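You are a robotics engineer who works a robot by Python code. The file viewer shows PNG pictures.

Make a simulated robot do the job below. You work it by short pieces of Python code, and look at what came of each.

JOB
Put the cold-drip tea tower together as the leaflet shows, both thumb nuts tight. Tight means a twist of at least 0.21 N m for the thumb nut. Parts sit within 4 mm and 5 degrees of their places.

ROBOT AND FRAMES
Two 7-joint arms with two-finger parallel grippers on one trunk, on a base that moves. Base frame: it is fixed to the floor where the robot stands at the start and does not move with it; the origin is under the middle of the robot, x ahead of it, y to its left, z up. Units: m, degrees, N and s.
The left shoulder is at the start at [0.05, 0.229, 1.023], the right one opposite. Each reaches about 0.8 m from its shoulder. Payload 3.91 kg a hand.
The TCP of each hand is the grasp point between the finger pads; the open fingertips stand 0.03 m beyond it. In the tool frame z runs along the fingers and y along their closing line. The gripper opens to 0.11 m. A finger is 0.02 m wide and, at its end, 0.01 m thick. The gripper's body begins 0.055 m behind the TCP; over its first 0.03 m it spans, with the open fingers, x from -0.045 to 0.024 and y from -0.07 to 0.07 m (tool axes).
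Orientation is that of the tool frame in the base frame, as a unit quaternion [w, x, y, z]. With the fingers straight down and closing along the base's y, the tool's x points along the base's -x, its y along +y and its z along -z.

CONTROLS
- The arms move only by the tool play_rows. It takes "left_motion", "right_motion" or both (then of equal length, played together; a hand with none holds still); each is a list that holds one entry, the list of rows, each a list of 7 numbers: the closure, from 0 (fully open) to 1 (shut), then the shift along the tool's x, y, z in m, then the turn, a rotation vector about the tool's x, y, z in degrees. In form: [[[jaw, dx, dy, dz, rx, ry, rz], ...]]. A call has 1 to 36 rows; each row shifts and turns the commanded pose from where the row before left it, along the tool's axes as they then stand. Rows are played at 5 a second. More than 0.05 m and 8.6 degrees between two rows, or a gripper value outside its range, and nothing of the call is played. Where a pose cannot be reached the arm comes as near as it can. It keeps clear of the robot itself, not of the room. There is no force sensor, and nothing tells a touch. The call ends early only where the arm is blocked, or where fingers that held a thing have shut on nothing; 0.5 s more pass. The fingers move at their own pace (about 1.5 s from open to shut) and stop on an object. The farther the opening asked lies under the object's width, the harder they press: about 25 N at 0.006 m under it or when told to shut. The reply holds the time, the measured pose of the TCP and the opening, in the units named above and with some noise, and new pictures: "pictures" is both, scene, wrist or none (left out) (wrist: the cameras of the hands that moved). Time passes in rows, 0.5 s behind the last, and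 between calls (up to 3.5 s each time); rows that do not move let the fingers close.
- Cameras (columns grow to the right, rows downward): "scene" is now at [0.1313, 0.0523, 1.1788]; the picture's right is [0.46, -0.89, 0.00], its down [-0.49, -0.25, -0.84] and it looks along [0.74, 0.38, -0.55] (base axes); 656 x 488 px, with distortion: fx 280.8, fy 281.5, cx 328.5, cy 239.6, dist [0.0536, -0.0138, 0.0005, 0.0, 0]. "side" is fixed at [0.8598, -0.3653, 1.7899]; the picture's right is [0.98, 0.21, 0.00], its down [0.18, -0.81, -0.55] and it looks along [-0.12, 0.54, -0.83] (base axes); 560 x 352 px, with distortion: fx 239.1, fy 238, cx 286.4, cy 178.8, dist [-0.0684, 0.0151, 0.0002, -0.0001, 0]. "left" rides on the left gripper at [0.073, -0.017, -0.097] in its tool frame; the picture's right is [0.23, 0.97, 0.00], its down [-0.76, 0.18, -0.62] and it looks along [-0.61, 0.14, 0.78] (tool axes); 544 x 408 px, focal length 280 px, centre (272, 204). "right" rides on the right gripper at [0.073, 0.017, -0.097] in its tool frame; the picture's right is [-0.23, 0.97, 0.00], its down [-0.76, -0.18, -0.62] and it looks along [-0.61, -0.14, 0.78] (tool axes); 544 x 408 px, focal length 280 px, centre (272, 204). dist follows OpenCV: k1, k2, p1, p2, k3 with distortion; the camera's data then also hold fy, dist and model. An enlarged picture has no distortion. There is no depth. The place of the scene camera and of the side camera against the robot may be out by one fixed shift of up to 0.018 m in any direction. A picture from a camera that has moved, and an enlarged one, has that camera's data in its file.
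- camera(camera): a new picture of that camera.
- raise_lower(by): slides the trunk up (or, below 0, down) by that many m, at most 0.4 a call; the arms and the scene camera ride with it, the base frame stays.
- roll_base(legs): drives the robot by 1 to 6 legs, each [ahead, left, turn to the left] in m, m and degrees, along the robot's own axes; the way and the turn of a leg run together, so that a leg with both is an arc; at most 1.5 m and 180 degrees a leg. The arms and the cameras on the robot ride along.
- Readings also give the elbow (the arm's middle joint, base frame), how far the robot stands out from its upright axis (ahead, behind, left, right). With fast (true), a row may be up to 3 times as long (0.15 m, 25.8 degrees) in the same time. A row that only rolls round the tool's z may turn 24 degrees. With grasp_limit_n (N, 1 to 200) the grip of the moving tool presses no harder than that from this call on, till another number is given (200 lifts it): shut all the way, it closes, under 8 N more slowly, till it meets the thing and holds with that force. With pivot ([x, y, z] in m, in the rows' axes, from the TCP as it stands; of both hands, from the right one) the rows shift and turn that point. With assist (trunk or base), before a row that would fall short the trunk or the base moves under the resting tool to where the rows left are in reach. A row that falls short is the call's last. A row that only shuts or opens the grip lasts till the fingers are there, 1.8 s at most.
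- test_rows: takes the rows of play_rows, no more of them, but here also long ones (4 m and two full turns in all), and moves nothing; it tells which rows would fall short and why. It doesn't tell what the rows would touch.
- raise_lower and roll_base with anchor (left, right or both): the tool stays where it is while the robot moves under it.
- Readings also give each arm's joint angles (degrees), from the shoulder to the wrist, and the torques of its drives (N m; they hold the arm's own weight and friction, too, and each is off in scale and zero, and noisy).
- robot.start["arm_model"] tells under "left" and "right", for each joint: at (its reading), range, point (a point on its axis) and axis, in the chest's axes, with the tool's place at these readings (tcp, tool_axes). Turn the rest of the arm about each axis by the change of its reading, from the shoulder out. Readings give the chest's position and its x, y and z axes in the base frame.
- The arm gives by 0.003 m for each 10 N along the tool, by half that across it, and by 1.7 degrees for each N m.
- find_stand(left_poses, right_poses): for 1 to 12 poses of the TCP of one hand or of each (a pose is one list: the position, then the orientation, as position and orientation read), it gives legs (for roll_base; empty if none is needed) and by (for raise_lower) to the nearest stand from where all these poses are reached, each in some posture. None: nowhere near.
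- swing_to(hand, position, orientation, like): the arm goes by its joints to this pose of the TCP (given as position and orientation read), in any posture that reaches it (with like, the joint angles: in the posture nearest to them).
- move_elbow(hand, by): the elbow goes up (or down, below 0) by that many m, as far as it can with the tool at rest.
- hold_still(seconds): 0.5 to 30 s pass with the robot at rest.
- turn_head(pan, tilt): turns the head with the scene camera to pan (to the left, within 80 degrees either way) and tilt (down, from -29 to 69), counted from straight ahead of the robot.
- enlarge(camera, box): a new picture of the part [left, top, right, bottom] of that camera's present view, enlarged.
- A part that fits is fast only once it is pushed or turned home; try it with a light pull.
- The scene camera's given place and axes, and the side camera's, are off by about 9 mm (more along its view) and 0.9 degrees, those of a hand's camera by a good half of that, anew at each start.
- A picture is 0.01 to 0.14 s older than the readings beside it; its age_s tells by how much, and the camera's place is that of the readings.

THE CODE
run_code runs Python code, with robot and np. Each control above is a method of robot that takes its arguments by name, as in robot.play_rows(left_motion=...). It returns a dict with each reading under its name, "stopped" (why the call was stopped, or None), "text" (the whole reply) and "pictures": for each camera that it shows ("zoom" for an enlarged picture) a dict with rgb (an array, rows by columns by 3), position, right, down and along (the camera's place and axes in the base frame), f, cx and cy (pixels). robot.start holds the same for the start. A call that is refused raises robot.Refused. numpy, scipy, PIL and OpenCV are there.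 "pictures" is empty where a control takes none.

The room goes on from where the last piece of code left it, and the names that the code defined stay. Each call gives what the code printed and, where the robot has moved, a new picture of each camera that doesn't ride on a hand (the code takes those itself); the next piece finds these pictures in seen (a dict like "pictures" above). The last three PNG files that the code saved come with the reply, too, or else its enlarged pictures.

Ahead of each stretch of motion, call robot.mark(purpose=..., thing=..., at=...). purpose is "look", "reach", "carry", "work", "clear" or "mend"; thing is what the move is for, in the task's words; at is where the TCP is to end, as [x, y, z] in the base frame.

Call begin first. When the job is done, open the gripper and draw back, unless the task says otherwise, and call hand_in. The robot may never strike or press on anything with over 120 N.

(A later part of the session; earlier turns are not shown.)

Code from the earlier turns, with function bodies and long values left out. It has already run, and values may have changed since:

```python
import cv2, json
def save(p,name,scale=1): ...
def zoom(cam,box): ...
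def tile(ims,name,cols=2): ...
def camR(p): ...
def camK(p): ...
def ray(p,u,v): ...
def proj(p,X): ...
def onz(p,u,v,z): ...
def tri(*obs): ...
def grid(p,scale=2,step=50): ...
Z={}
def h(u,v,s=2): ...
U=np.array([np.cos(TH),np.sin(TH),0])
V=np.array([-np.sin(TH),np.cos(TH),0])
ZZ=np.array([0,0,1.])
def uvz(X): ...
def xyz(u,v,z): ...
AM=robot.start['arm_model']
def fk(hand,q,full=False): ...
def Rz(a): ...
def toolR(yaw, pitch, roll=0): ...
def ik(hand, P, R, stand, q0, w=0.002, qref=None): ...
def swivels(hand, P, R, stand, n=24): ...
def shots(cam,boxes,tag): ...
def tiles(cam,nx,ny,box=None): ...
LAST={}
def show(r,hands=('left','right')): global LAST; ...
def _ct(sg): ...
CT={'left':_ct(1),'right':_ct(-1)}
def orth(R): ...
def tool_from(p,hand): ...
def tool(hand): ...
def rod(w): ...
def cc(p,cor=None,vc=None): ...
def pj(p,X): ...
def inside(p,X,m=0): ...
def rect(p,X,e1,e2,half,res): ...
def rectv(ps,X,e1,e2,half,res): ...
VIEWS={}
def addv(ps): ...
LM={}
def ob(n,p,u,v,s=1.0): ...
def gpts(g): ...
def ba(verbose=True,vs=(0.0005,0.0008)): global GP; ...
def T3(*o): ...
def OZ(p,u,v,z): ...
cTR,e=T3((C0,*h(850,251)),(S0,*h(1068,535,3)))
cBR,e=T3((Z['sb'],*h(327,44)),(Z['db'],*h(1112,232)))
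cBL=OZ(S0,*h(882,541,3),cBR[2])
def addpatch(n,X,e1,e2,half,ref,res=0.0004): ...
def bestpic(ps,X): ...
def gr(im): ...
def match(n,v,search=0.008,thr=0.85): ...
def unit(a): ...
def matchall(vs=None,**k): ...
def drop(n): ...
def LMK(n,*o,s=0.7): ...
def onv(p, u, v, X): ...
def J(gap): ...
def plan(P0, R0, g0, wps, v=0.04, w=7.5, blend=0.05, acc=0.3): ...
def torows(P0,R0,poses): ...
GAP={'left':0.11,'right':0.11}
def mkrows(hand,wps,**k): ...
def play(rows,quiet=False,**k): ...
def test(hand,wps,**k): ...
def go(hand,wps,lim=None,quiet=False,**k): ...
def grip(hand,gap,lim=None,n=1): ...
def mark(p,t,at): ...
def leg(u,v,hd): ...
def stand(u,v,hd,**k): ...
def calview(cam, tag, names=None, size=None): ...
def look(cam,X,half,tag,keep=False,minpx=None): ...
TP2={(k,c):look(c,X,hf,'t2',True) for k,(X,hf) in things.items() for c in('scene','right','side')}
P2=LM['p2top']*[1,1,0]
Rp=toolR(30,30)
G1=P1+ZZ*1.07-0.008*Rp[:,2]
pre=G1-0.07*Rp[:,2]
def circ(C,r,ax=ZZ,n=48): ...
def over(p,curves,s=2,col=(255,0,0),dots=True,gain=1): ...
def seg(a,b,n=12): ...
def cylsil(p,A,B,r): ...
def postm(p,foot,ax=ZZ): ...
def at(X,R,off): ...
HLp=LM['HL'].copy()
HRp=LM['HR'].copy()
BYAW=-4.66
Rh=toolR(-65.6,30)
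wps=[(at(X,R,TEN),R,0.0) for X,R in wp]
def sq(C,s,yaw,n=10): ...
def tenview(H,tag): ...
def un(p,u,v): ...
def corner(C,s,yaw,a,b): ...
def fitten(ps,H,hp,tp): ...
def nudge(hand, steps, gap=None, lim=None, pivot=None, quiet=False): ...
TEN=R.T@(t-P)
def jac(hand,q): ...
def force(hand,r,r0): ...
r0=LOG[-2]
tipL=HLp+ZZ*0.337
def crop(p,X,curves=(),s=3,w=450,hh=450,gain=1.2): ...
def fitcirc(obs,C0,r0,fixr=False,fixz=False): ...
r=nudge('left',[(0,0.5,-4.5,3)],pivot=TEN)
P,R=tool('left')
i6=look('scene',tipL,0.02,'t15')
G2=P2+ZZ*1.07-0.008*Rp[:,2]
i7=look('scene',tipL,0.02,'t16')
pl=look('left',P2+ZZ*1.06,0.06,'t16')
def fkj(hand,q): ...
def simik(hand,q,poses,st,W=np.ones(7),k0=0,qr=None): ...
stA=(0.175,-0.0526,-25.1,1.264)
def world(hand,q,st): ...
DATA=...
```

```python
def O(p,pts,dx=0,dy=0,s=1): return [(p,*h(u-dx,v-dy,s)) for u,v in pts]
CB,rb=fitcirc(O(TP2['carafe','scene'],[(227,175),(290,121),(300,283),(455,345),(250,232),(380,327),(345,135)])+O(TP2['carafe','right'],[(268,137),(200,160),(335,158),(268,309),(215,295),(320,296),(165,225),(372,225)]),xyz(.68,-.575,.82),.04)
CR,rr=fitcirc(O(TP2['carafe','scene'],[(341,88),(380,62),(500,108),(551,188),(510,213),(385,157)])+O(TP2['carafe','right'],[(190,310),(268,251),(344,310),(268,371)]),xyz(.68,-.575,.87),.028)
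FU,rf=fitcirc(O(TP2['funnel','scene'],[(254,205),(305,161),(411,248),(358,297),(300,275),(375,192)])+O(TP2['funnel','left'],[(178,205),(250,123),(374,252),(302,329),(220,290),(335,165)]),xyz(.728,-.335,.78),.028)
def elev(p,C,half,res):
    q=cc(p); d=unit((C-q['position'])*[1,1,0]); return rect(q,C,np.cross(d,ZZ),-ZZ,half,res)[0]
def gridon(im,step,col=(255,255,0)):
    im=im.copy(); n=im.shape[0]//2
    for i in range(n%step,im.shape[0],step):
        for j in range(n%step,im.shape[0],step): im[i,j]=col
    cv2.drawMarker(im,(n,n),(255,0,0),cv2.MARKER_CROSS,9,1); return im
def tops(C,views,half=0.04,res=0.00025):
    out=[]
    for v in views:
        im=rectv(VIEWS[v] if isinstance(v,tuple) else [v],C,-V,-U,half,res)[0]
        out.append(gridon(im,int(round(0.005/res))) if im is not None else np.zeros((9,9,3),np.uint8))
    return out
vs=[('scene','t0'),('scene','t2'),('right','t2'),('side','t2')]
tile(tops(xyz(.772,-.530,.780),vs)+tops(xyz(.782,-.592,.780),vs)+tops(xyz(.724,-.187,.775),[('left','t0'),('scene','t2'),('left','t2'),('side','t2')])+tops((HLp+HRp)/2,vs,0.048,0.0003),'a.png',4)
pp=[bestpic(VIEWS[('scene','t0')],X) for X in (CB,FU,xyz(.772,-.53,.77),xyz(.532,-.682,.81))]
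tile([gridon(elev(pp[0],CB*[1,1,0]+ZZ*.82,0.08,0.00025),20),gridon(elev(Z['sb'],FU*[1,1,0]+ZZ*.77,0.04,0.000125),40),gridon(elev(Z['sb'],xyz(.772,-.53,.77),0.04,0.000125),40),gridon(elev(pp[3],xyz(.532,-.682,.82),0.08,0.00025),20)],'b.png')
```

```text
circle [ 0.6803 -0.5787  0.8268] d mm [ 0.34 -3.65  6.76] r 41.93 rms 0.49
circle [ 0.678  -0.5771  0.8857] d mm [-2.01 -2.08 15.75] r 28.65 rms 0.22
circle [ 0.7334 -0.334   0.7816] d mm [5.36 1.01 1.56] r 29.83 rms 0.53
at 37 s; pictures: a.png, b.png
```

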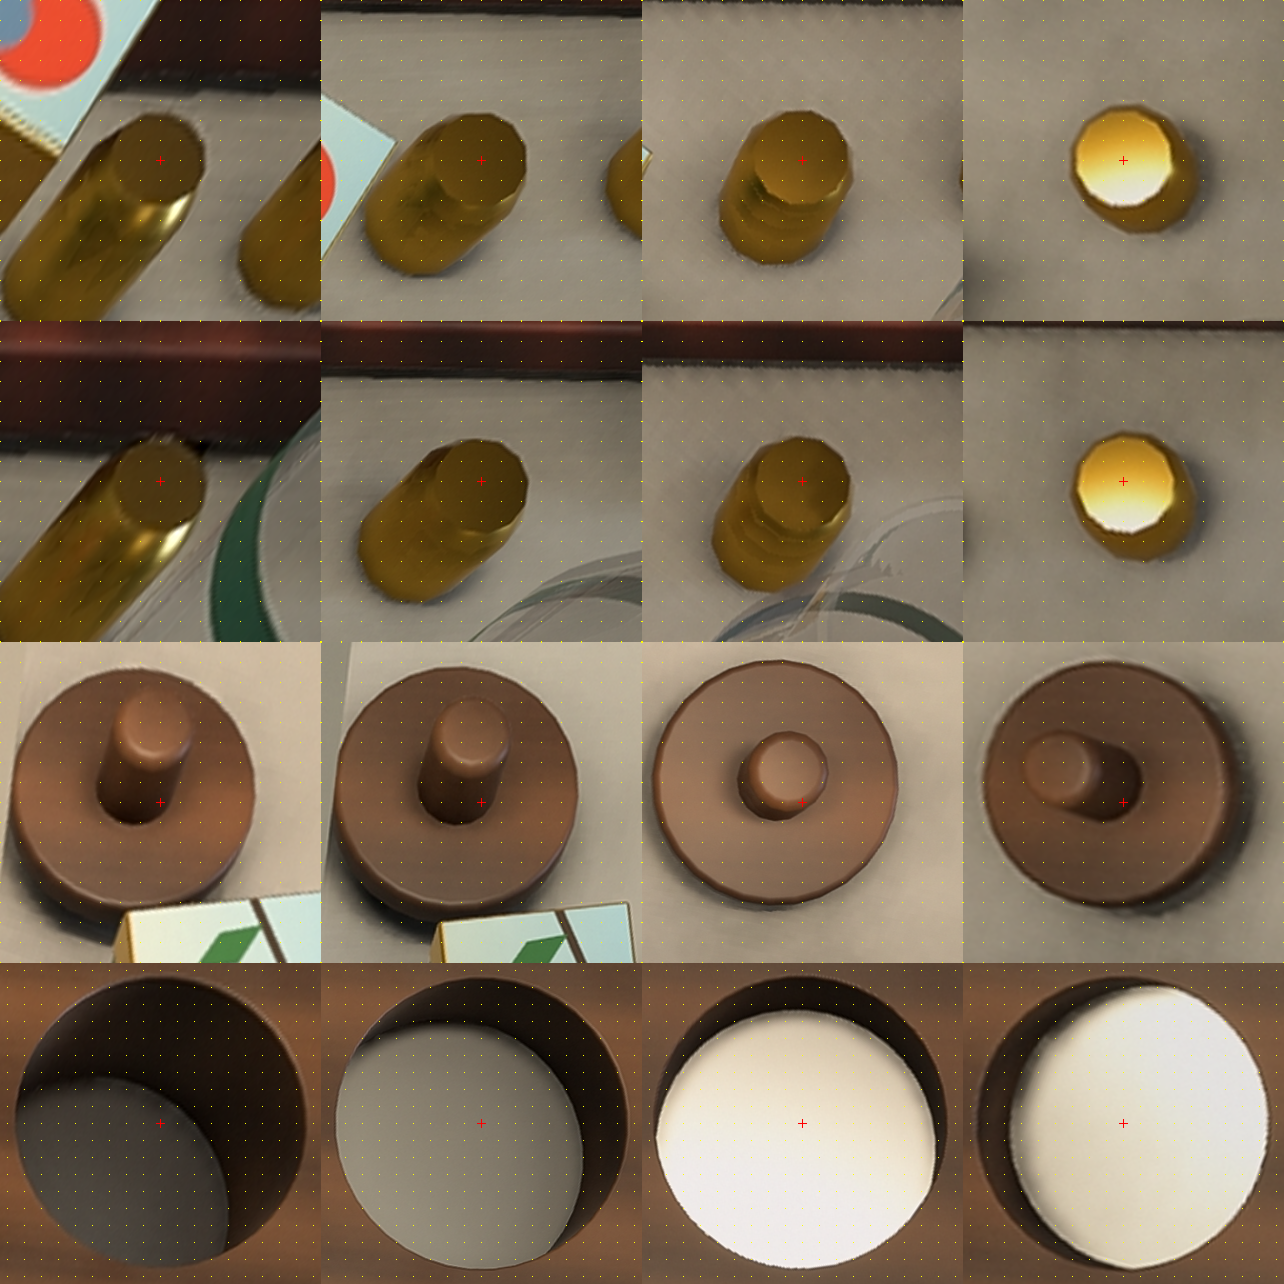

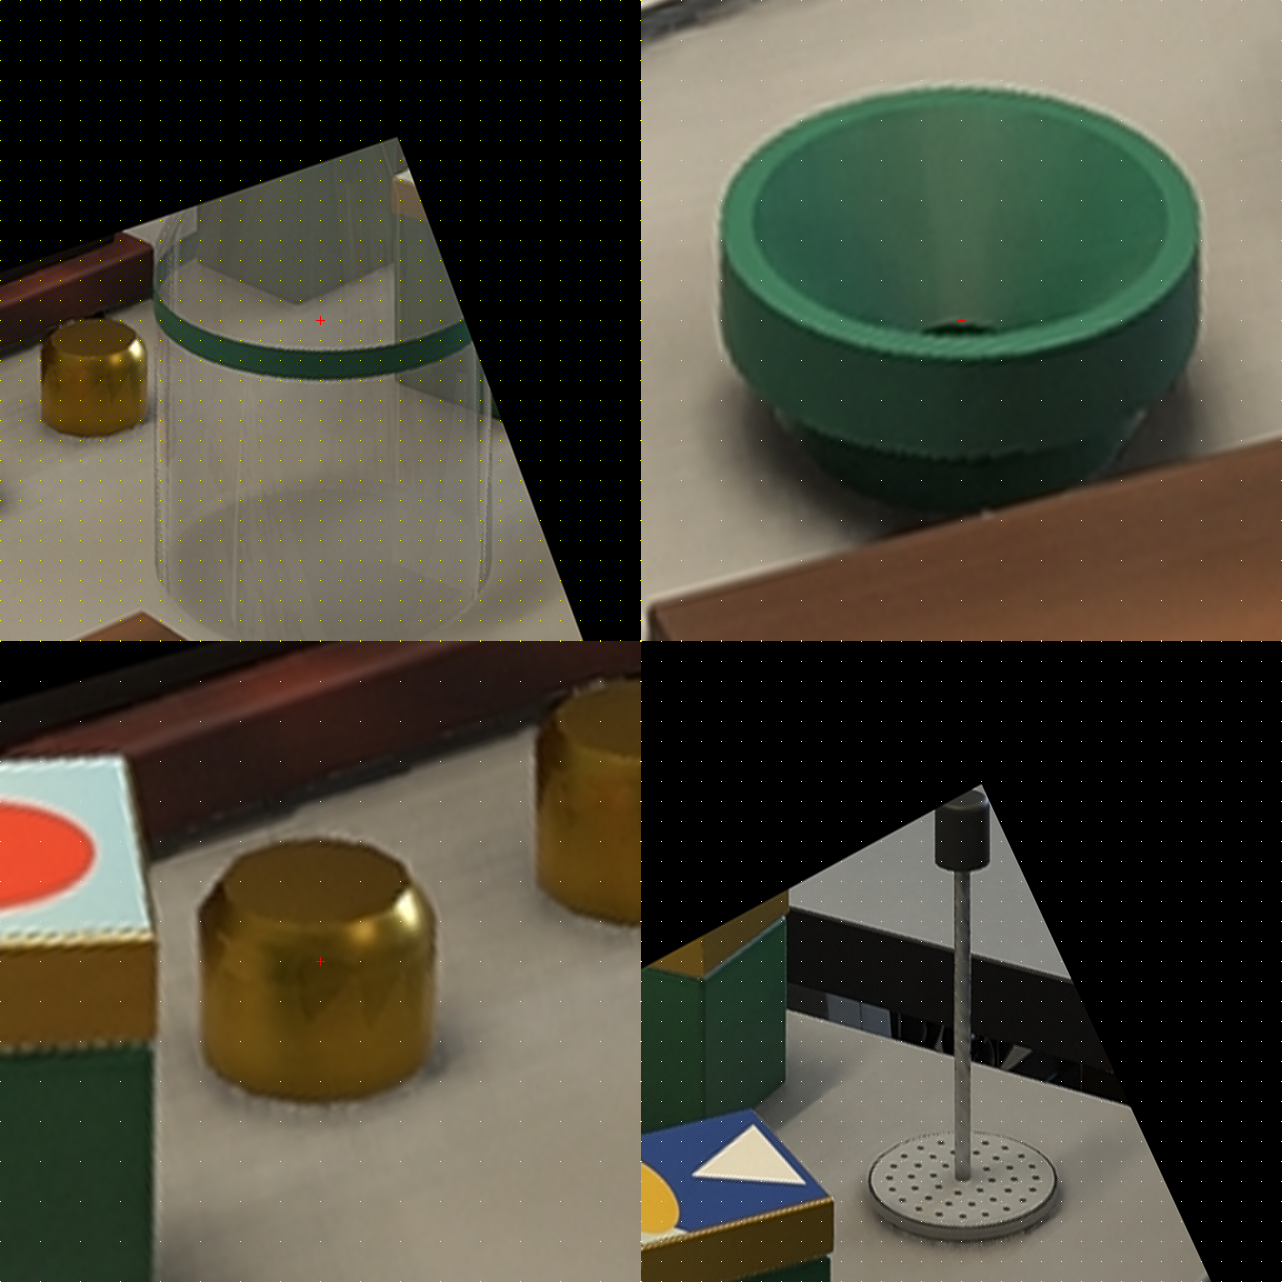

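```python
TZ=0.759; TC=(HLp+HRp)/2; Ub=Rz(BYAW)@U; Vb=Rz(BYAW)@V
CAR=xyz(.680,-.5787,TZ); FUN=xyz(.7334,-.334,TZ); NUT=[xyz(.7722,-.530,TZ),xyz(.7808,-.592,TZ)]; LID=xyz(.729,-.181,TZ); PLG=xyz(.532,-.682,TZ)
def fl(X,z): return np.array([X[0],X[1],z])
def pcyl(C,r,z0,z1,cap=True):
    o=[circ(fl(C,z),r,n=max(8,int(r*900))) for z in np.linspace(z0,z1,max(2,int((z1-z0)/0.008)))]
    if cap: o+=[circ(fl(C,z1),x,n=16) for x in np.arange(0.002,r,0.008)]
    return np.concatenate(o)
def pquad(a,b,c,st=0.01): 
    s=np.linspace(0,1,int(np.linalg.norm(b-a)/st)+2); t=np.linspace(0,1,int(np.linalg.norm(c-a)/st)+2); return (a+s[:,None,None]*(b-a)+t[None,:,None]*(c-a)).reshape(-1,3)
def pbox(C,yaw,a,b,z0,z1,st=0.008):
    e1=Rz(yaw)@U*a/2; e2=Rz(yaw)@V*b/2; c=[fl(C,z1)+i*e1+j*e2 for i,j in((1,1),(1,-1),(-1,-1),(-1,1))]
    return np.concatenate([pquad(c[0],c[1],c[3],st)]+[pquad(c[i],c[(i+1)%4],fl(c[i],z0),st) for i in range(4)])
def ppost(F): return np.concatenate([pcyl(F,.012,F[2],F[2]+.15),pcyl(F,.0087,F[2]+.15,F[2]+.313),pcyl(F,.004,F[2]+.313,F[2]+.337)])
OB={'leaflet':np.r_[pquad(xyz(.668,.298,1.023),xyz(.668,-.125,1.023),xyz(.512,.298,.762)),pquad(xyz(.64,.25,.97),xyz(.64,-.08,.97),xyz(.70,.25,.76))],
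'card':pquad(cBR,cBL,cTR),'postL':ppost(HLp),'postR':ppost(HRp),'base':pbox(TC,BYAW,.13,.23,TZ,.793),
'carafe':np.r_[pcyl(CAR,.042,TZ,.845,False),pcyl(CAR,.029,.86,.884)],'funnel':pcyl(FUN,.03,TZ,.782),'lid':np.r_[pcyl(LID,.03,TZ,.772),pcyl(LID,.01,.772,.797)],'plunger':np.r_[pcyl(PLG,.024,TZ,.764),pcyl(PLG,.007,.764,.86)],
'nut0':pcyl(NUT[0],.015,TZ,.781),'nut1':pcyl(NUT[1],.015,TZ,.781),'tray':pbox(xyz(.935,-.555,0),0,.21,.21,TZ,.79),'glassbox':pbox(xyz(.93,.0,0),0,.19,.19,TZ,.86),
'rack':pbox(xyz(.712,.463,0),0,.37,.083,TZ,.8234),'cyl':pcyl(xyz(.578,.461,0),.029,.8234,.915),'globe':np.r_[pcyl(xyz(.695,.462,0),.05,.85,.895,False),pcyl(xyz(.695,.462,0),.029,.9,.945)],
'shelf':pbox(xyz(.879,.2855,0),-2.6,.216,.058,.773,.785),'top':pbox(xyz(.8748,.195,0),-2.5,.216,.058,.773,.785),
'table':np.r_[pquad(xyz(.462,-.745,TZ),xyz(1.055,-.745,TZ),xyz(.462,.552,TZ),0.02)],'wall':np.r_[pquad(xyz(0,.56,.76),xyz(1.06,.56,.76),xyz(0,.56,1.7),0.025),pquad(xyz(1.06,-.8,.76),xyz(1.06,.56,.76),xyz(1.06,-.8,1.7),0.025)]}
for i,yw in enumerate((30,0,-35,-33,0,0,0,25)): OB[f'tin{i}']=pbox(LM[f'tin{i}'],yw,.047,.047,TZ,.818)
OB['tin8']=pbox(xyz(.765,.11,0),20,.047,.047,TZ,.818)
def dbox(X,lo,hi): d=np.maximum(np.array(lo)-X,X-np.array(hi)); return np.linalg.norm(np.maximum(d,0),axis=1)+np.minimum(d.max(1),0)
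def dseg(X,a,b,r): t=np.clip((X-a)@(b-a)/max((b-a)@(b-a),1e-9),0,1); return np.linalg.norm(X-a-t[:,None]*(b-a),axis=1)-r
def parts(hand,X,P,R,gap,pts=None):
    x=(X-P)@R; c,Rc=CT[hand]; ay=x*1; ay[:,1]=abs(ay[:,1]); g=gap/2
    d={'finger':np.minimum(dbox(ay,[-.01,g,-.055],[.01,g+.01,.03]),dbox(ay,[-.011,g,-.055],[.011,g+.015,.01])),'body':np.minimum(dbox(x,[-.024,-.058,-.107],[.024,.058,-.055]),dbox(x,[-.046,-.02,-.115],[0,.02,-.066])),
    'cam':np.minimum(dbox((x-c)@Rc,[-.014,-.014,-.034],[.014,.014,0]),dseg(x,c-0.025*Rc[:,2],np.array([0.03,c[1]*.4,-.145]),0.01)),'wrist':np.minimum(dseg(x,np.array([0,0,-.14]),np.array([0,0,-.19]),.038),dseg(x,np.array([0,0,-.19]),np.array([0,0,-.19]),.052))}
    if pts is not None: d['fore']=np.minimum(dseg(X,pts[1],pts[2],.046),dseg(X,pts[1],pts[1],.07)); d['upper']=dseg(X,pts[0],pts[1],.06)
    return d
def clear(hand,sim,gaps=0.06,skip=(),thr=0.05,pr=True,held=None):
    names=[k for k in OB if k not in skip]; X=np.concatenate([OB[k] for k in names]); idx=np.repeat(np.arange(len(names)),[len(OB[k]) for k in names]); res={}
    for i,(q,pts,P,R) in enumerate(sim):
        m=(dseg(X,P,pts[2],0.2)<0)|(dseg(X,pts[1],pts[2],.16)<0)|(dseg(X,pts[0],pts[1],.16)<0)
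        if held is not None: m|=np.linalg.norm(X-P,axis=1)<0.4
        if not m.any(): continue
        D=parts(hand,X[m],P,R,gaps if np.isscalar(gaps) else gaps[i],pts)
        if held is not None: D['held']=held((X[m]-P)@R)
        for k,d in D.items():
            for j in np.unique(idx[m][d<thr]):
                x=d[idx[m]==j].min()
                if x<res.get((k,names[j]),(9,))[0]: res[k,names[j]]=(x,i)
    o=sorted((round(v[0]*1e3),k[0],k[1],v[1]) for k,v in res.items())
    if pr: print('  clearance mm',o[:12])
    return o
def swpose(hand,P,R,st,sw):
    o=[t for t in swivels(hand,P,R,st) if t[0]==sw]
    if not o: return None
    t=max(o,key=lambda t:t[1]); S=xyz(st[0],st[1],st[3])+Rz(st[2]+32)@[.05,.229*(1 if hand=='left' else -1),0]
    return t[2],np.array([S,xyz(*t[3]),P-0.19*R[:,2]]),P,R
def mincl(hand,P,R,st,sw,gap,skip=()):
    s=swpose(hand,P,R,st,sw)
    if s is None: return None
    o=[x for x in clear(hand,[s],gap,skip,thr=0.09,pr=False) if x[1] in('fore','upper','wrist')]
    return o[0][:3] if o else (90,)
for st in [(0.25,-0.30,0,1.264),(0.25,-0.22,10,1.264),(0.25,-0.35,15,1.264),(0.25,-0.45,20,1.264)]:
    print(st)
    for sw in (90,110,130,150):
        print(' ',sw,mincl('right',fl(FUN,.797),toolR(70,85),st,sw,.08),mincl('right',fl(TC,.92),toolR(45,85),st,sw,.07),mincl('right',fl(TC,.89),toolR(45,90),st,sw,.07))
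```

```text
(0.25, -0.3, 0, 1.264)
  90 (0, 'fore', 'postR') (-40, 'fore', 'postR') (-46, 'fore', 'postR')
  110 (4, 'fore', 'postR') (-29, 'fore', 'postR') (-42, 'fore', 'postR')
  130 (6, 'fore', 'postR') (-10, 'fore', 'postR') (-18, 'fore', 'postR')
  150 None None None
(0.25, -0.22, 10, 1.264)
  90 (4, 'fore', 'postR') (-31, 'fore', 'postR') (-45, 'fore', 'postR')
  110 (16, 'fore', 'postR') (-28, 'fore', 'postR') (-44, 'fore', 'postR')
  130 (30, 'fore', 'postR') None None
  150 None None None
(0.25, -0.35, 15, 1.264)
  90 (39, 'fore', 'postR') (-41, 'fore', 'postR') (-35, 'fore', 'postR')
  110 (46, 'fore', 'postR') (-24, 'fore', 'postR') (-21, 'fore', 'postR')
  130 (50, 'fore', 'postR') (-6, 'fore', 'postR') (-6, 'fore', 'postR')
  150 None None None
(0.25, -0.45, 20, 1.264)
  90 (49, 'fore', 'postR') (-31, 'fore', 'postR') (-25, 'fore', 'postR')
  110 (53, 'fore', 'postR') (-20, 'fore', 'postR') (-14, 'fore', 'postR')
  130 (49, 'fore', 'postR') (-6, 'fore', 'postR') (-5, 'fore', 'postR')
  150 None None None
at 37 s; pictures: none, as the robot has not moved
```

```python
import itertools
def fastpose(hand,P,R,st,sw):
    sg=1 if hand=='left' else -1; S=xyz(st[0],st[1],st[3])+Rz(st[2]+32)@[.05,.229*sg,0]; W=P-0.19*R[:,2]; d=np.linalg.norm(W-S)
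    if d>0.595 or d<0.27: return None
    a,b=.3106,.3007; x=(a*a-b*b+d*d)/(2*d); wn=(W-S)/d; e=unit(-ZZ+wn*wn[2]); s=np.radians(sw)*sg
    return np.array([S,S+x*wn+np.sqrt(a*a-x*x)*(e*np.cos(s)+np.cross(wn,e)*np.sin(s)),W])
carIn=OB['carafe']-CAR+fl(TC,TZ+0.008)
Xs=np.concatenate([OB['postL'][::7],OB['postR'][::7],OB['leaflet'][::5],OB['card'][::5],carIn[::5],OB['tin1'][::3],OB['tin2'][::3],OB['tin0'][::3]])
def armcl(pts): return min(dseg(Xs,pts[1],pts[2],.046).min(),dseg(Xs,pts[0],pts[1],.065).min())
res=[]
for hand in('right','left'):
  for pit in(40,50,60,70):
    def opts(Pp,yaws):
        o=[]
        for y in yaws:
            R=toolR(y,pit); P=Pp-0.02*R[:,2]; D=parts(hand,Xs[Xs[:,2]>(0.9 if Pp[2]>.85 else 0)],P,R,.08); c=min(v.min() for v in D.values())
            if c>0.018: o.append((y,P,R,c))
        return o
    A=opts(fl(FUN,.776),range(-120,121,15)); B=opts(fl(TC,.90),range(-60,61,15))
    for u,v,hd in itertools.product((.1,.18,.25),np.arange(-.6,.01,.1),(-20,0,20)):
        st=(u,v,hd,1.264)
        for sw in (50,70,90,110,130):
            best=[]
            for L in(A,B):
                c=[(armcl(pts),y) for y,P,R,_ in L for pts in [fastpose(hand,P,R,st,sw)] if pts is not None]; best.append(max(c) if c else (-1,0))
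            res.append((round(min(best[0][0],best[1][0])*1e3),hand,pit,np.round(st[:3],2).tolist(),sw,best[0][1],best[1][1]))
res.sort(reverse=True)
for x in res[:15]: print(x)
```

```text
(43, 'right', 70, [0.25, -0.0, 20.0], 130, -120, 0)
(39, 'left', 60, [0.1, -0.4, -20.0], 130, -90, 0)
(37, 'left', 60, [0.25, -0.5, 0.0], 90, -120, 0)
(37, 'left', 60, [0.18, -0.4, 0.0], 130, -90, 0)
(36, 'left', 70, [0.25, -0.5, 0.0], 70, -105, 0)
(35, 'left', 60, [0.25, -0.5, 0.0], 70, -120, 0)
(35, 'left', 60, [0.1, -0.4, -20.0], 110, -90, 0)
(34, 'left', 60, [0.18, -0.3, -20.0], 130, -120, 0)
(34, 'left', 60, [0.1, -0.4, -20.0], 50, -90, 0)
(33, 'left', 50, [0.25, -0.3, -20.0], 130, -120, 0)
(32, 'left', 60, [0.25, -0.4, 0.0], 130, -120, 0)
(32, 'left', 60, [0.25, -0.5, 0.0], 130, -120, 0)
(32, 'left', 60, [0.25, -0.5, 0.0], 110, -120, 0)
(31, 'left', 60, [0.18, -0.5, 0.0], 110, -90, 0)
(31, 'left', 60, [0.18, -0.5, 0.0], 90, -90, 0)
at 37 s; pictures: none, as the robot has not moved
```

```python
r=LAST; Pl,Rl=tool('left'); El=np.array(r['left_elbow']); Wl=Pl-0.19*Rl[:,2]; Sl=np.array(r['chest position'])+Rz(6.9)@[.05,.229,0]
a=look('side',(El+Wl)/2,0.2,'t16'); q=cc(a)
save(over(a,cylsil(a,El,Wl,.046)[:2]+cylsil(a,Sl,El,.06)[:2]+[circ(Wl,.052,Wl-q['position']),circ(El,.07,El-q['position'])]),'a.png')
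TOW={'shelfIn':pbox(TC,BYAW,.058,.216,.943,.955),'topIn':pbox(TC,BYAW,.058,.216,1.106,1.118),'nutL':pcyl(HLp,.015,1.118,1.14),'nutR':pcyl(HRp,.015,1.118,1.14),'cylIn':pcyl(TC,.029,.955,1.05)}
Xs=np.concatenate([OB['postL'][::7],OB['postR'][::7],OB['leaflet'][::3],OB['card'][::5],carIn[::5],OB['tin1'][::3],OB['tin7'][::3],OB['tin0'][::3]]+[v[::3] for v in TOW.values()])
res=[]
for hand in('right','left'):
    A=[]
    for pit in(45,60,75,90):
        for y in range(-180,180,15):
            R=toolR(y,pit); P=fl(LID,.787)-0.022*R[:,2]; c=min(v.min() for v in parts(hand,Xs,P,R,.04).values())
            if c>0.02: A.append(((y,pit),P,R,c))
    for u,v,hd in itertools.product((.18,.25),np.arange(-.6,.11,.1),(-25,0,25)):
        st=(u,v,hd,1.264)
        for sw in (70,90,110,130):
            c=[(min(armcl(pts),cl+.015),y) for y,P,R,cl in A for pts in [fastpose(hand,P,R,st,sw)] if pts is not None]
            if c: b=max(c); res.append((round(b[0]*1e3),hand,np.round(st[:3],2).tolist(),sw,b[1]))
res.sort(reverse=True)
for hd in('left','right'):
    for x in [x for x in res if x[1]==hd][:8]: print(x)
```

```text
(47, 'left', [0.25, -0.2, -25.0], 130, (-150, 75))
(45, 'left', [0.25, -0.1, -25.0], 130, (-150, 60))
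(45, 'left', [0.25, -0.3, -25.0], 130, (-150, 60))
(43, 'left', [0.25, -0.4, -25.0], 130, (135, 75))
(43, 'left', [0.25, -0.5, 0.0], 130, (135, 75))
(43, 'left', [0.25, -0.5, -25.0], 130, (135, 75))
(43, 'left', [0.18, -0.5, -25.0], 130, (135, 75))
(42, 'left', [0.25, -0.1, -25.0], 110, (-150, 60))
(43, 'right', [0.25, -0.1, 25.0], 130, (135, 75))
(42, 'right', [0.25, -0.2, 25.0], 130, (150, 75))
(31, 'right', [0.25, 0.1, 25.0], 130, (-120, 60))
(31, 'right', [0.25, -0.0, 25.0], 130, (-120, 75))
(30, 'right', [0.25, -0.4, 25.0], 90, (90, 45))
(28, 'right', [0.25, -0.3, 25.0], 130, (90, 75))
(28, 'right', [0.25, -0.4, 25.0], 70, (90, 45))
(21, 'right', [0.18, 0.1, 25.0], 130, (-135, 60))
at 37 s; pictures: a.png
```

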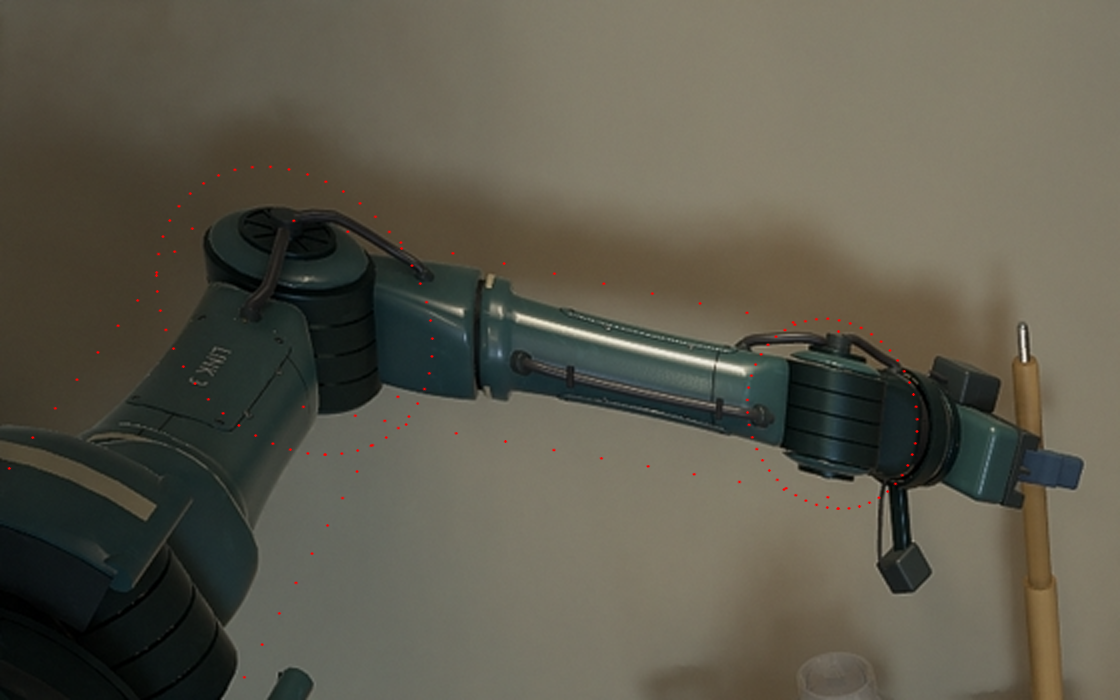

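```python
def parts(hand,X,P,R,gap,pts=None):
    x=(X-P)@R; c,Rc=CT[hand]; ay=x*1; ay[:,1]=abs(ay[:,1]); g=gap/2
    d={'finger':np.minimum(dbox(ay,[-.01,g,-.055],[.01,g+.01,.03]),dbox(ay,[-.011,g,-.055],[.011,g+.015,.01])),'body':np.minimum(dbox(x,[-.024,-.058,-.107],[.024,.058,-.055]),dbox(x,[-.046,-.02,-.115],[0,.02,-.066])),
    'cam':np.minimum(dbox((x-c)@Rc,[-.014,-.014,-.034],[.014,.014,0]),dseg(x,c-0.025*Rc[:,2],np.array([0.03,c[1]*.4,-.145]),0.01)),'wrist':np.minimum(dseg(x,np.array([0,0,-.14]),np.array([0,0,-.19]),.038),dseg(x,np.array([0,0,-.19]),np.array([0,0,-.19]),.047))}
    if pts is not None: d['fore']=np.minimum(dseg(X,pts[1],pts[2],.038),dseg(X,pts[1],pts[1],.063)); d['upper']=dseg(X,pts[0],pts[1],.055)
    return d
def curst(): 
    c=uvz(LAST['chest position']); ax=LAST['chest axes'][0]; return (c[0],c[1],np.degrees(np.arctan2(ax[1],ax[0]))-32,c[2])
def simgo(hand,wps,st=None,q=None,g0=None,skip=(),held=None,thr=0.04,pr=True,**k):
    st=st or curst(); q=LAST[hand+'_joint angles'] if q is None else q
    poses=plan(*world(hand,q,st),GAP[hand] if g0 is None else g0,[w[:3] for w in wps],**{**k,'v':0.012,'w':4}); o=simik(hand,q,poses,st); rg=np.array(AM[hand]['range']); Q=np.array([x[0] for x in o])
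    err=max(np.linalg.norm(x[2]-p[0]) for x,p in zip(o,poses))
    if pr: print('  q end',o[-1][0].round(),'elbow',uvz(o[-1][1][1]).round(3),'margins',np.minimum(Q-rg[:,0],rg[:,1]-Q).min(0).round(),'min|q6|',abs(Q[:,5]).min().round(),'err',round(err,4))
    clear(hand,o,[p[2] for p in poses],skip,thr,pr,held); return o
def simbase(hand,q,s0,s1,gap=0.03,skip=(),held=None,thr=0.06):
    o=[]
    for t in np.linspace(0,1,25):
        st=np.array(s0)*(1-t)+np.array(s1)*t; p,T,pts,_=fkj(hand,q); c=xyz(st[0],st[1],st[3]); Rc=Rz(st[2]+32); o.append((q,np.array([c+Rc@pts[i] for i in(1,3,5)]),c+Rc@p,Rc@T))
    print('  base move:',hand,'ends',uvz(o[-1][2])); clear(hand,o,gap,skip,thr,True,held); return o
TEN=Rl.T@(fl(P2,.8234-0.0225)-Pl); print(TEN)
upT=Rl.T@ZZ; heldpost=lambda x:dseg(x,TEN+0.012*upT,TEN+0.35*upT,0.012)
stB=(0.12,-0.40,-20,1.264)
w1=[(Pl+ZZ*0.07,Rl,0,0.02),(at(xyz(.85,.36,.95),toolR(18,30),TEN),toolR(18,30),0),(at(xyz(.80,.10,.965),toolR(-30,30),TEN),toolR(-30,30),0)]
w2=[(at(xyz(.70,-.39,.965),toolR(-52,30),TEN),toolR(-52,30),0),(at(fl(HRp,.96),Rh,TEN),Rh,0),(at(HRp+ZZ*0.05,Rh,TEN),Rh,0),(at(HRp+ZZ*0.007,Rh,TEN),Rh,0,0.015)]
o=simgo('left',w1,g0=0,skip=('postR','rack'),held=heldpost,blend=0.035)
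simbase('left',o[-1][0],curst(),stB,skip=('postR',),held=heldpost); simbase('right',LAST['right_joint angles'],curst(),stB,0.11,skip=('postR',))
o2=simgo('left',w2,stB,o[-1][0],0,skip=('postR','base'),held=heldpost,blend=0.04)
# then the funnel
Rf=toolR(-90,60); Gf=fl(FUN,.7765)-0.021*Rf[:,2]; Rf2=toolR(0,60); Pf2=fl(TC,.90)-0.021*Rf2[:,2]
Ph=at(HRp-ZZ*0.022,Rh,TEN)
w3=[(Ph,Rh,0.05),(Ph-0.06*Rh[:,2],Rh,0.05),(xyz(.555,-.385,1.20),toolR(-68,45),0.06),(xyz(.73,-.32,1.20),Rf,0.08),(Gf+0.05*ZZ,Rf,0.08),(Gf,Rf,0.08)]
o3=simgo('left',w3,stB,o2[-1][0],0.05,skip=('funnel',))
w4=[(fl(Gf,1.19),toolR(-80,60),0.06),(xyz(.56,-.37,1.19),toolR(-10,60),0.06),(Pf2+0.08*ZZ,Rf2,0.06),(Pf2,Rf2,0.06)]
o4=simgo('left',w4,stB,o3[-1][0],0.06,skip=('funnel',))
```

```text
[0.2335 0.0001 0.1436]
  q end [109.  91. -95. 119.  69. -48.  31.] elbow [0.46  0.408 1.268] margins [61. 46. 32. 25. 95. 54. 92.] min|q6| 43.0 err 0.0
  clearance mm []
  base move: left ends [ 0.7233 -0.1898  1.2382]
  clearance mm []
  base move: right ends [ 0.4112 -0.6974  1.2815]
  clearance mm []
  q end [ 79.  62. -99. 128.  31. -28.  52.] elbow [ 0.484 -0.006  1.231] margins [ 61.  56.  48.  12.  87.  67. 120.] min|q6| 28.0 err 0.0
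  clearance mm [(36, 'body', 'postL', 42)]
  q end [ 59.  37. -96.  47. 126. -45. -83.] elbow [ 0.513 -0.117  1.13 ] margins [60. 60. 43.  7. 38. 39. 89.] min|q6| 25.0 err 0.0
  clearance mm [(6, 'finger', 'table', 66), (15, 'finger', 'base', 66), (16, 'body', 'postL', 7), (16, 'finger', 'postR', 3), (24, 'fore', 'leaflet', 63), (32, 'cam', 'tin1', 66), (34, 'cam', 'lid', 66), (35, 'body', 'postR', 2), (38, 'body', 'base', 66), (38, 'wrist', 'postL', 2)]
  q end [  88.   38. -126.  118.   39.  -71.  120.] elbow [ 0.545 -0.123  1.243] margins [48. 60. 21. 11. 38. 32. 52.] min|q6| 44.0 err 0.0
  clearance mm [(8, 'finger', 'table', 0), (20, 'body', 'postR', 71), (24, 'fore', 'leaflet', 2), (25, 'finger', 'base', 0), (28, 'body', 'postL', 71), (28, 'finger', 'postL', 70), (28, 'finger', 'postR', 71), (33, 'cam', 'tin1', 0), (35, 'cam', 'lid', 0)]
at 37 s; pictures: none, as the robot has not moved
```

```python
grip('left',0.0)
mark('carry','second post',Ph)
go('left',w1,blend=0.035)
stand(*stB[:3])
simgo('left',w2,skip=('postR','base'),held=heldpost,blend=0.04)
go('left',w2,blend=0.04)
calview('scene','t17')
ps=tenview(HRp,'t17')
```

```text
t 38.2 stopped: None base [0.1769, 0.0483, 6.9] chest [0.1761, 0.0469, 1.2648] out [0.433, 0.295, 0.785, 0.498]
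  left uvz [0.8532 0.4572 1.0749] gap 0.0177 q [99.4, 98.0, -115.1, 86.3, 27.1, -42.4, 80.3] elbow [0.427 0.423 1.253] tq [6.66, -1.01, 4.53, -1.42, -0.57, 0.26, 0.11]
16 rows: every row is in reach
t 41.9 stopped: None base [0.1769, 0.0483, 6.9] chest [0.1751, 0.0486, 1.2632] out [0.527, 0.295, 0.599, 0.497]
  left uvz [0.7925 0.1043 1.2385] gap 0.0177 q [106.8, 91.1, -93.1, 118.9, 68.4, -47.8, 32.0] elbow [0.459 0.415 1.268] tq [8.15, -1.73, 4.5, -2.28, -0.5, 0.96, 0.09]
  at [0.7931 0.1031 1.2363] err mm [-0.3 -0.7 -2.7] deg [ 0.03 -0.04  0.18]
t 45.8 stopped: None base [0.3126, -0.2707, 12.2] chest [0.3141, -0.2737, 1.2631] out [0.526, 0.295, 0.599, 0.498]
  left uvz [ 0.7217 -0.1837  1.237 ] gap 0.0177 q [106.8, 91.1, -93.1, 118.9, 68.4, -47.9, 32.1] elbow [0.363 0.09  1.266] tq [8.81, -1.36, 4.65, -1.89, -0.51, 0.81, 0.16]
  right uvz [ 0.4142 -0.6926  1.2809] gap 0.11 q [106.4, 43.7, -69.7, 108.3, -66.9, 115.2, -107.9] elbow [ 0.237 -0.894  1.336] tq [9.1, -0.8, 4.67, -2.13, 0.0, 0.09, 0.03]
stand [ 0.1217 -0.3952] -19.8
  q end [ 78.  62. -97. 128.  32. -29.  51.] elbow [ 0.485 -0.005  1.227] margins [ 63.  56.  50.  13.  88.  67. 121.] min|q6| 29.0 err 0.0
  clearance mm [(36, 'body', 'postL', 42)]
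17 rows: every row is in reach
t 50.1 stopped: None base [0.3127, -0.2708, 12.2] chest [0.3141, -0.2727, 1.2614] out [0.489, 0.295, 0.551, 0.497]
  left uvz [ 0.584  -0.4492  1.0726] gap 0.0177 q [77.5, 61.2, -95.9, 127.9, 32.7, -29.4, 49.7] elbow [ 0.487 -0.005  1.224] tq [12.26, 0.9, 4.29, 0.39, -0.45, 0.75, 0.08]
  at [ 0.5844 -0.4493  1.0722] err mm [ 0.9 -0.8 -1.6] deg [0.23 0.07 0.14]
('scene', 't17') 25; 
scene median image offset mm [ 0.51 -0.43] spread [0.16 0.09]
tenon - hole mm [0.6 0.2 5.4]
at 50 s; pictures: scene, side, a.png
```

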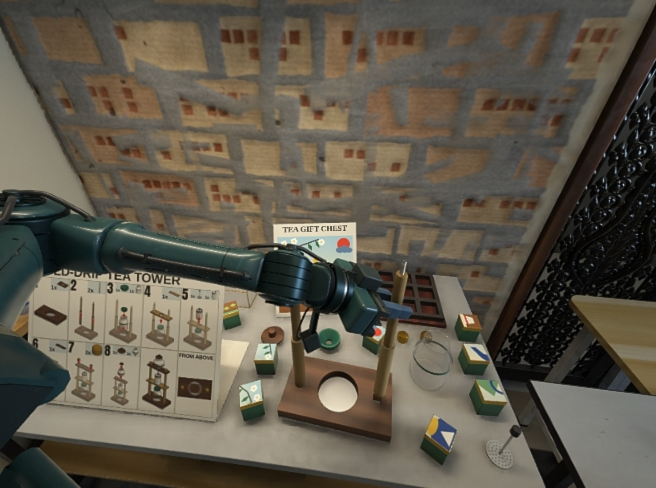

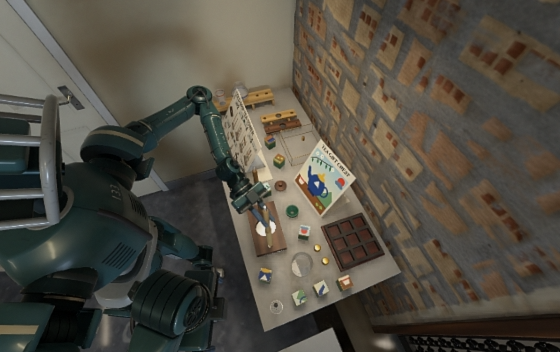

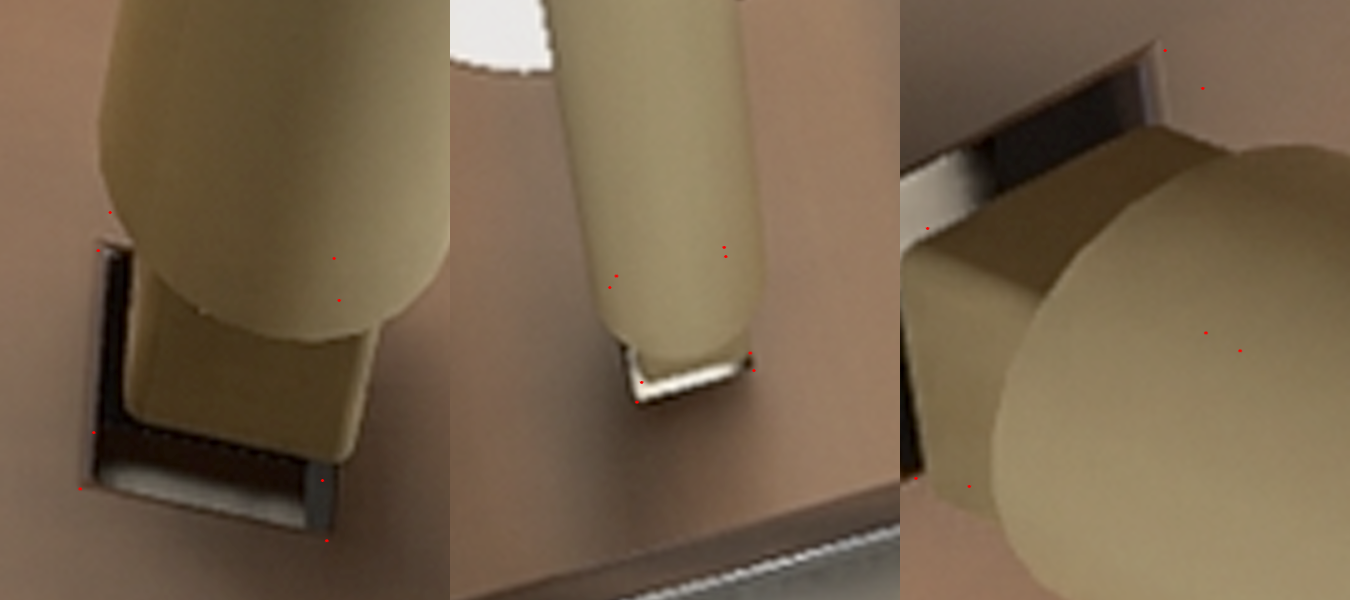

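```python
hpR=[[(1,1,103,241),(-1,1,87,482),(-1,-1,333,534)],[(-1,-1,185,403),(1,-1,304,371)],[(-1,1,256,42)]]
x=fitten(ps,HRp,hpR,[[(-1,1,121,416),(-1,-1,352,465)],[(-1,-1,196,383),(1,-1,299,358)],[(-1,-1,-2,250),(-1,1,254,120),(1,-1,35,495)]])
```

```text
du dv dz yaw size [ 1.3  -1.48  4.87 -0.41 15.23] res [-1.5 -0.1  1.2  0.3 -1.  -1.4 -1.1 -1.   0.1  0.3 -0.9  0.5 -0.1  0.2]
at 50 s; pictures: none, as the robot has not moved
```

```python
r0=LAST
P,R=tool('left'); TEN=R.T@(HRp+xyz(*x[:3])/1e3-P)
r=nudge('left',[(-1.2,1.4,-2,2),(0,0,-7,4)],pivot=TEN); force('left',r,r0)
ps=tenview(HRp,'t18')
```

```text
t 51.6 stopped: None base [0.3127, -0.2708, 12.2] chest [0.3141, -0.2727, 1.2614] out [0.487, 0.295, 0.552, 0.497]
  left uvz [ 0.5841 -0.4483  1.0647] gap 0.0177 q [75.6, 61.4, -95.6, 127.6, 30.6, -28.8, 50.4] elbow [ 0.483 -0.005  1.217] tq [11.5, 1.6, 4.03, 1.13, -0.39, 0.7, 0.08]
  moved mm [-1.1  0.8 -8.6] deg [-0.14  0.03 -0.11] now [ 0.5834 -0.4478  1.0636]
  hand pushes (N, uvz) [-2.8  3.5  0.5] twist [-0.14 -0.15  0.13]
tenon - hole mm [ 0.2 -0.7 -3.7]
at 52 s; pictures: scene, side, a.png
```

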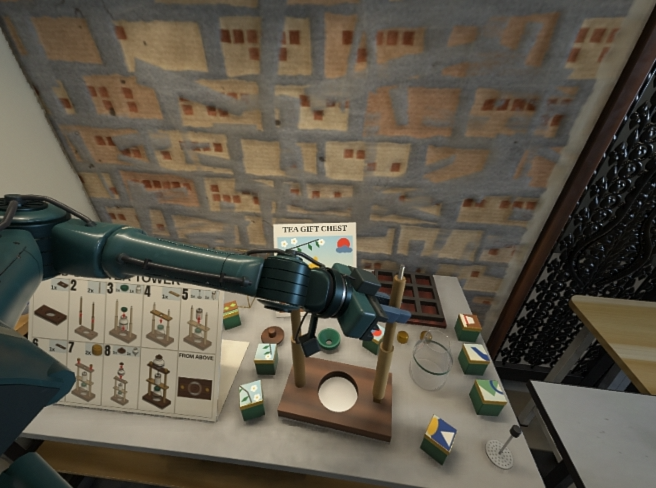

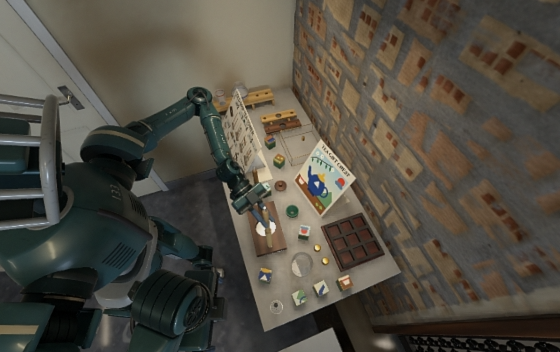

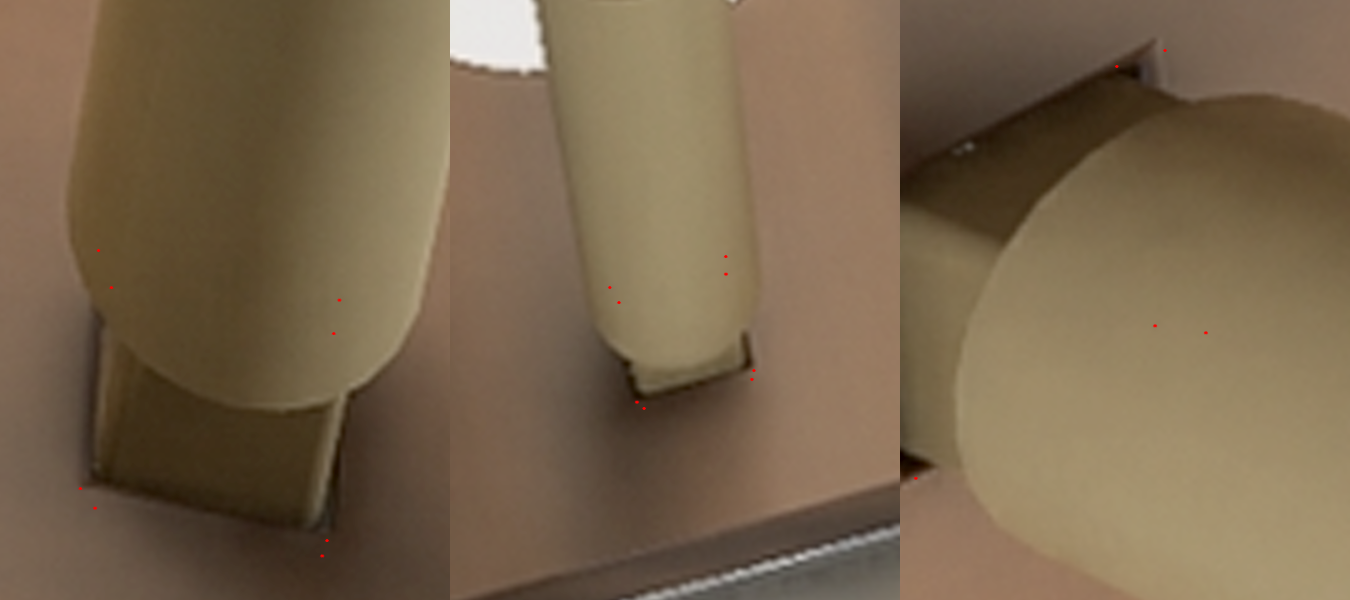

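```python
mark('work','second post',Ph)
r=nudge('left',[(0,0,-16,4),(0,0,-6,3)],pivot=TEN); force('left',r,r0)
ps=tenview(HRp,'t19')
P,R=tool('left'); mark('clear','second post',P-0.06*R[:,2])
nudge('left',[(0,0,3,1)]); grip('left',0.045)
tipR=HRp+ZZ*0.337
def elevv(v,C,half,res):
    q=cc(VIEWS[v][0]); d=unit((C-q['position'])*[1,1,0]); return gridon(rectv(VIEWS[v],C,np.cross(d,ZZ),-ZZ,half,res)[0],int(round(.005/res)))
a=look('scene',tipR,0.02,'t20'); b=look('scene',HRp,0.02,'t20')
tile([crop(a,tipR,postm(a,HRp)),crop(b,HRp,postm(b,HRp)),elevv(('scene','t0'),fl(CAR,.83),0.075,0.0003)],'a.png',3)
```

```text
t 53.2 stopped: None base [0.3126, -0.2708, 12.2] chest [0.3136, -0.2729, 1.2615] out [0.487, 0.295, 0.55, 0.497]
  left uvz [ 0.5833 -0.4469  1.0455] gap 0.0177 q [71.4, 60.7, -94.8, 126.1, 26.1, -27.6, 51.6] elbow [ 0.484 -0.006  1.205] tq [9.49, 1.2, 2.9, 0.96, -0.2, 0.2, 0.08]
  moved mm [  0.5  -0.6 -19.4] deg [ 0.05 -0.19  0.02] now [ 0.583  -0.4486  1.0442]
  hand pushes (N, uvz) [-3.8  1.7 -2.7] twist [ 0.14 -0.26  0.51]
tenon - hole mm [  0.7  -1.3 -23.1]
t 53.9 stopped: None base [0.3127, -0.2708, 12.2] chest [0.3127, -0.2735, 1.2645] out [0.488, 0.295, 0.55, 0.497]
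  left uvz [ 0.5838 -0.4475  1.045 ] gap 0.0177 q [72.5, 60.6, -96.4, 125.8, 25.1, -27.1, 53.0] elbow [ 0.485 -0.008  1.209] tq [11.51, 1.82, 4.18, 1.15, -0.46, 0.32, 0.11]
  moved mm [ 1.1  0.6 -0. ] deg [ 0.04  0.13 -0.03] now [ 0.5841 -0.448   1.0442]
t 54.6 stopped: None base [0.3127, -0.2708, 12.2] chest [0.3128, -0.2734, 1.2644] out [0.497, 0.295, 0.551, 0.498]
  left uvz [ 0.5831 -0.4464  1.0448] gap 0.0456 q [72.5, 60.8, -96.4, 125.9, 25.2, -27.0, 52.9] elbow [ 0.482 -0.007  1.214] tq [12.31, 1.61, 4.03, 1.22, -0.34, 0.48, 0.07]
at 55 s; pictures: scene, side, a.png
```

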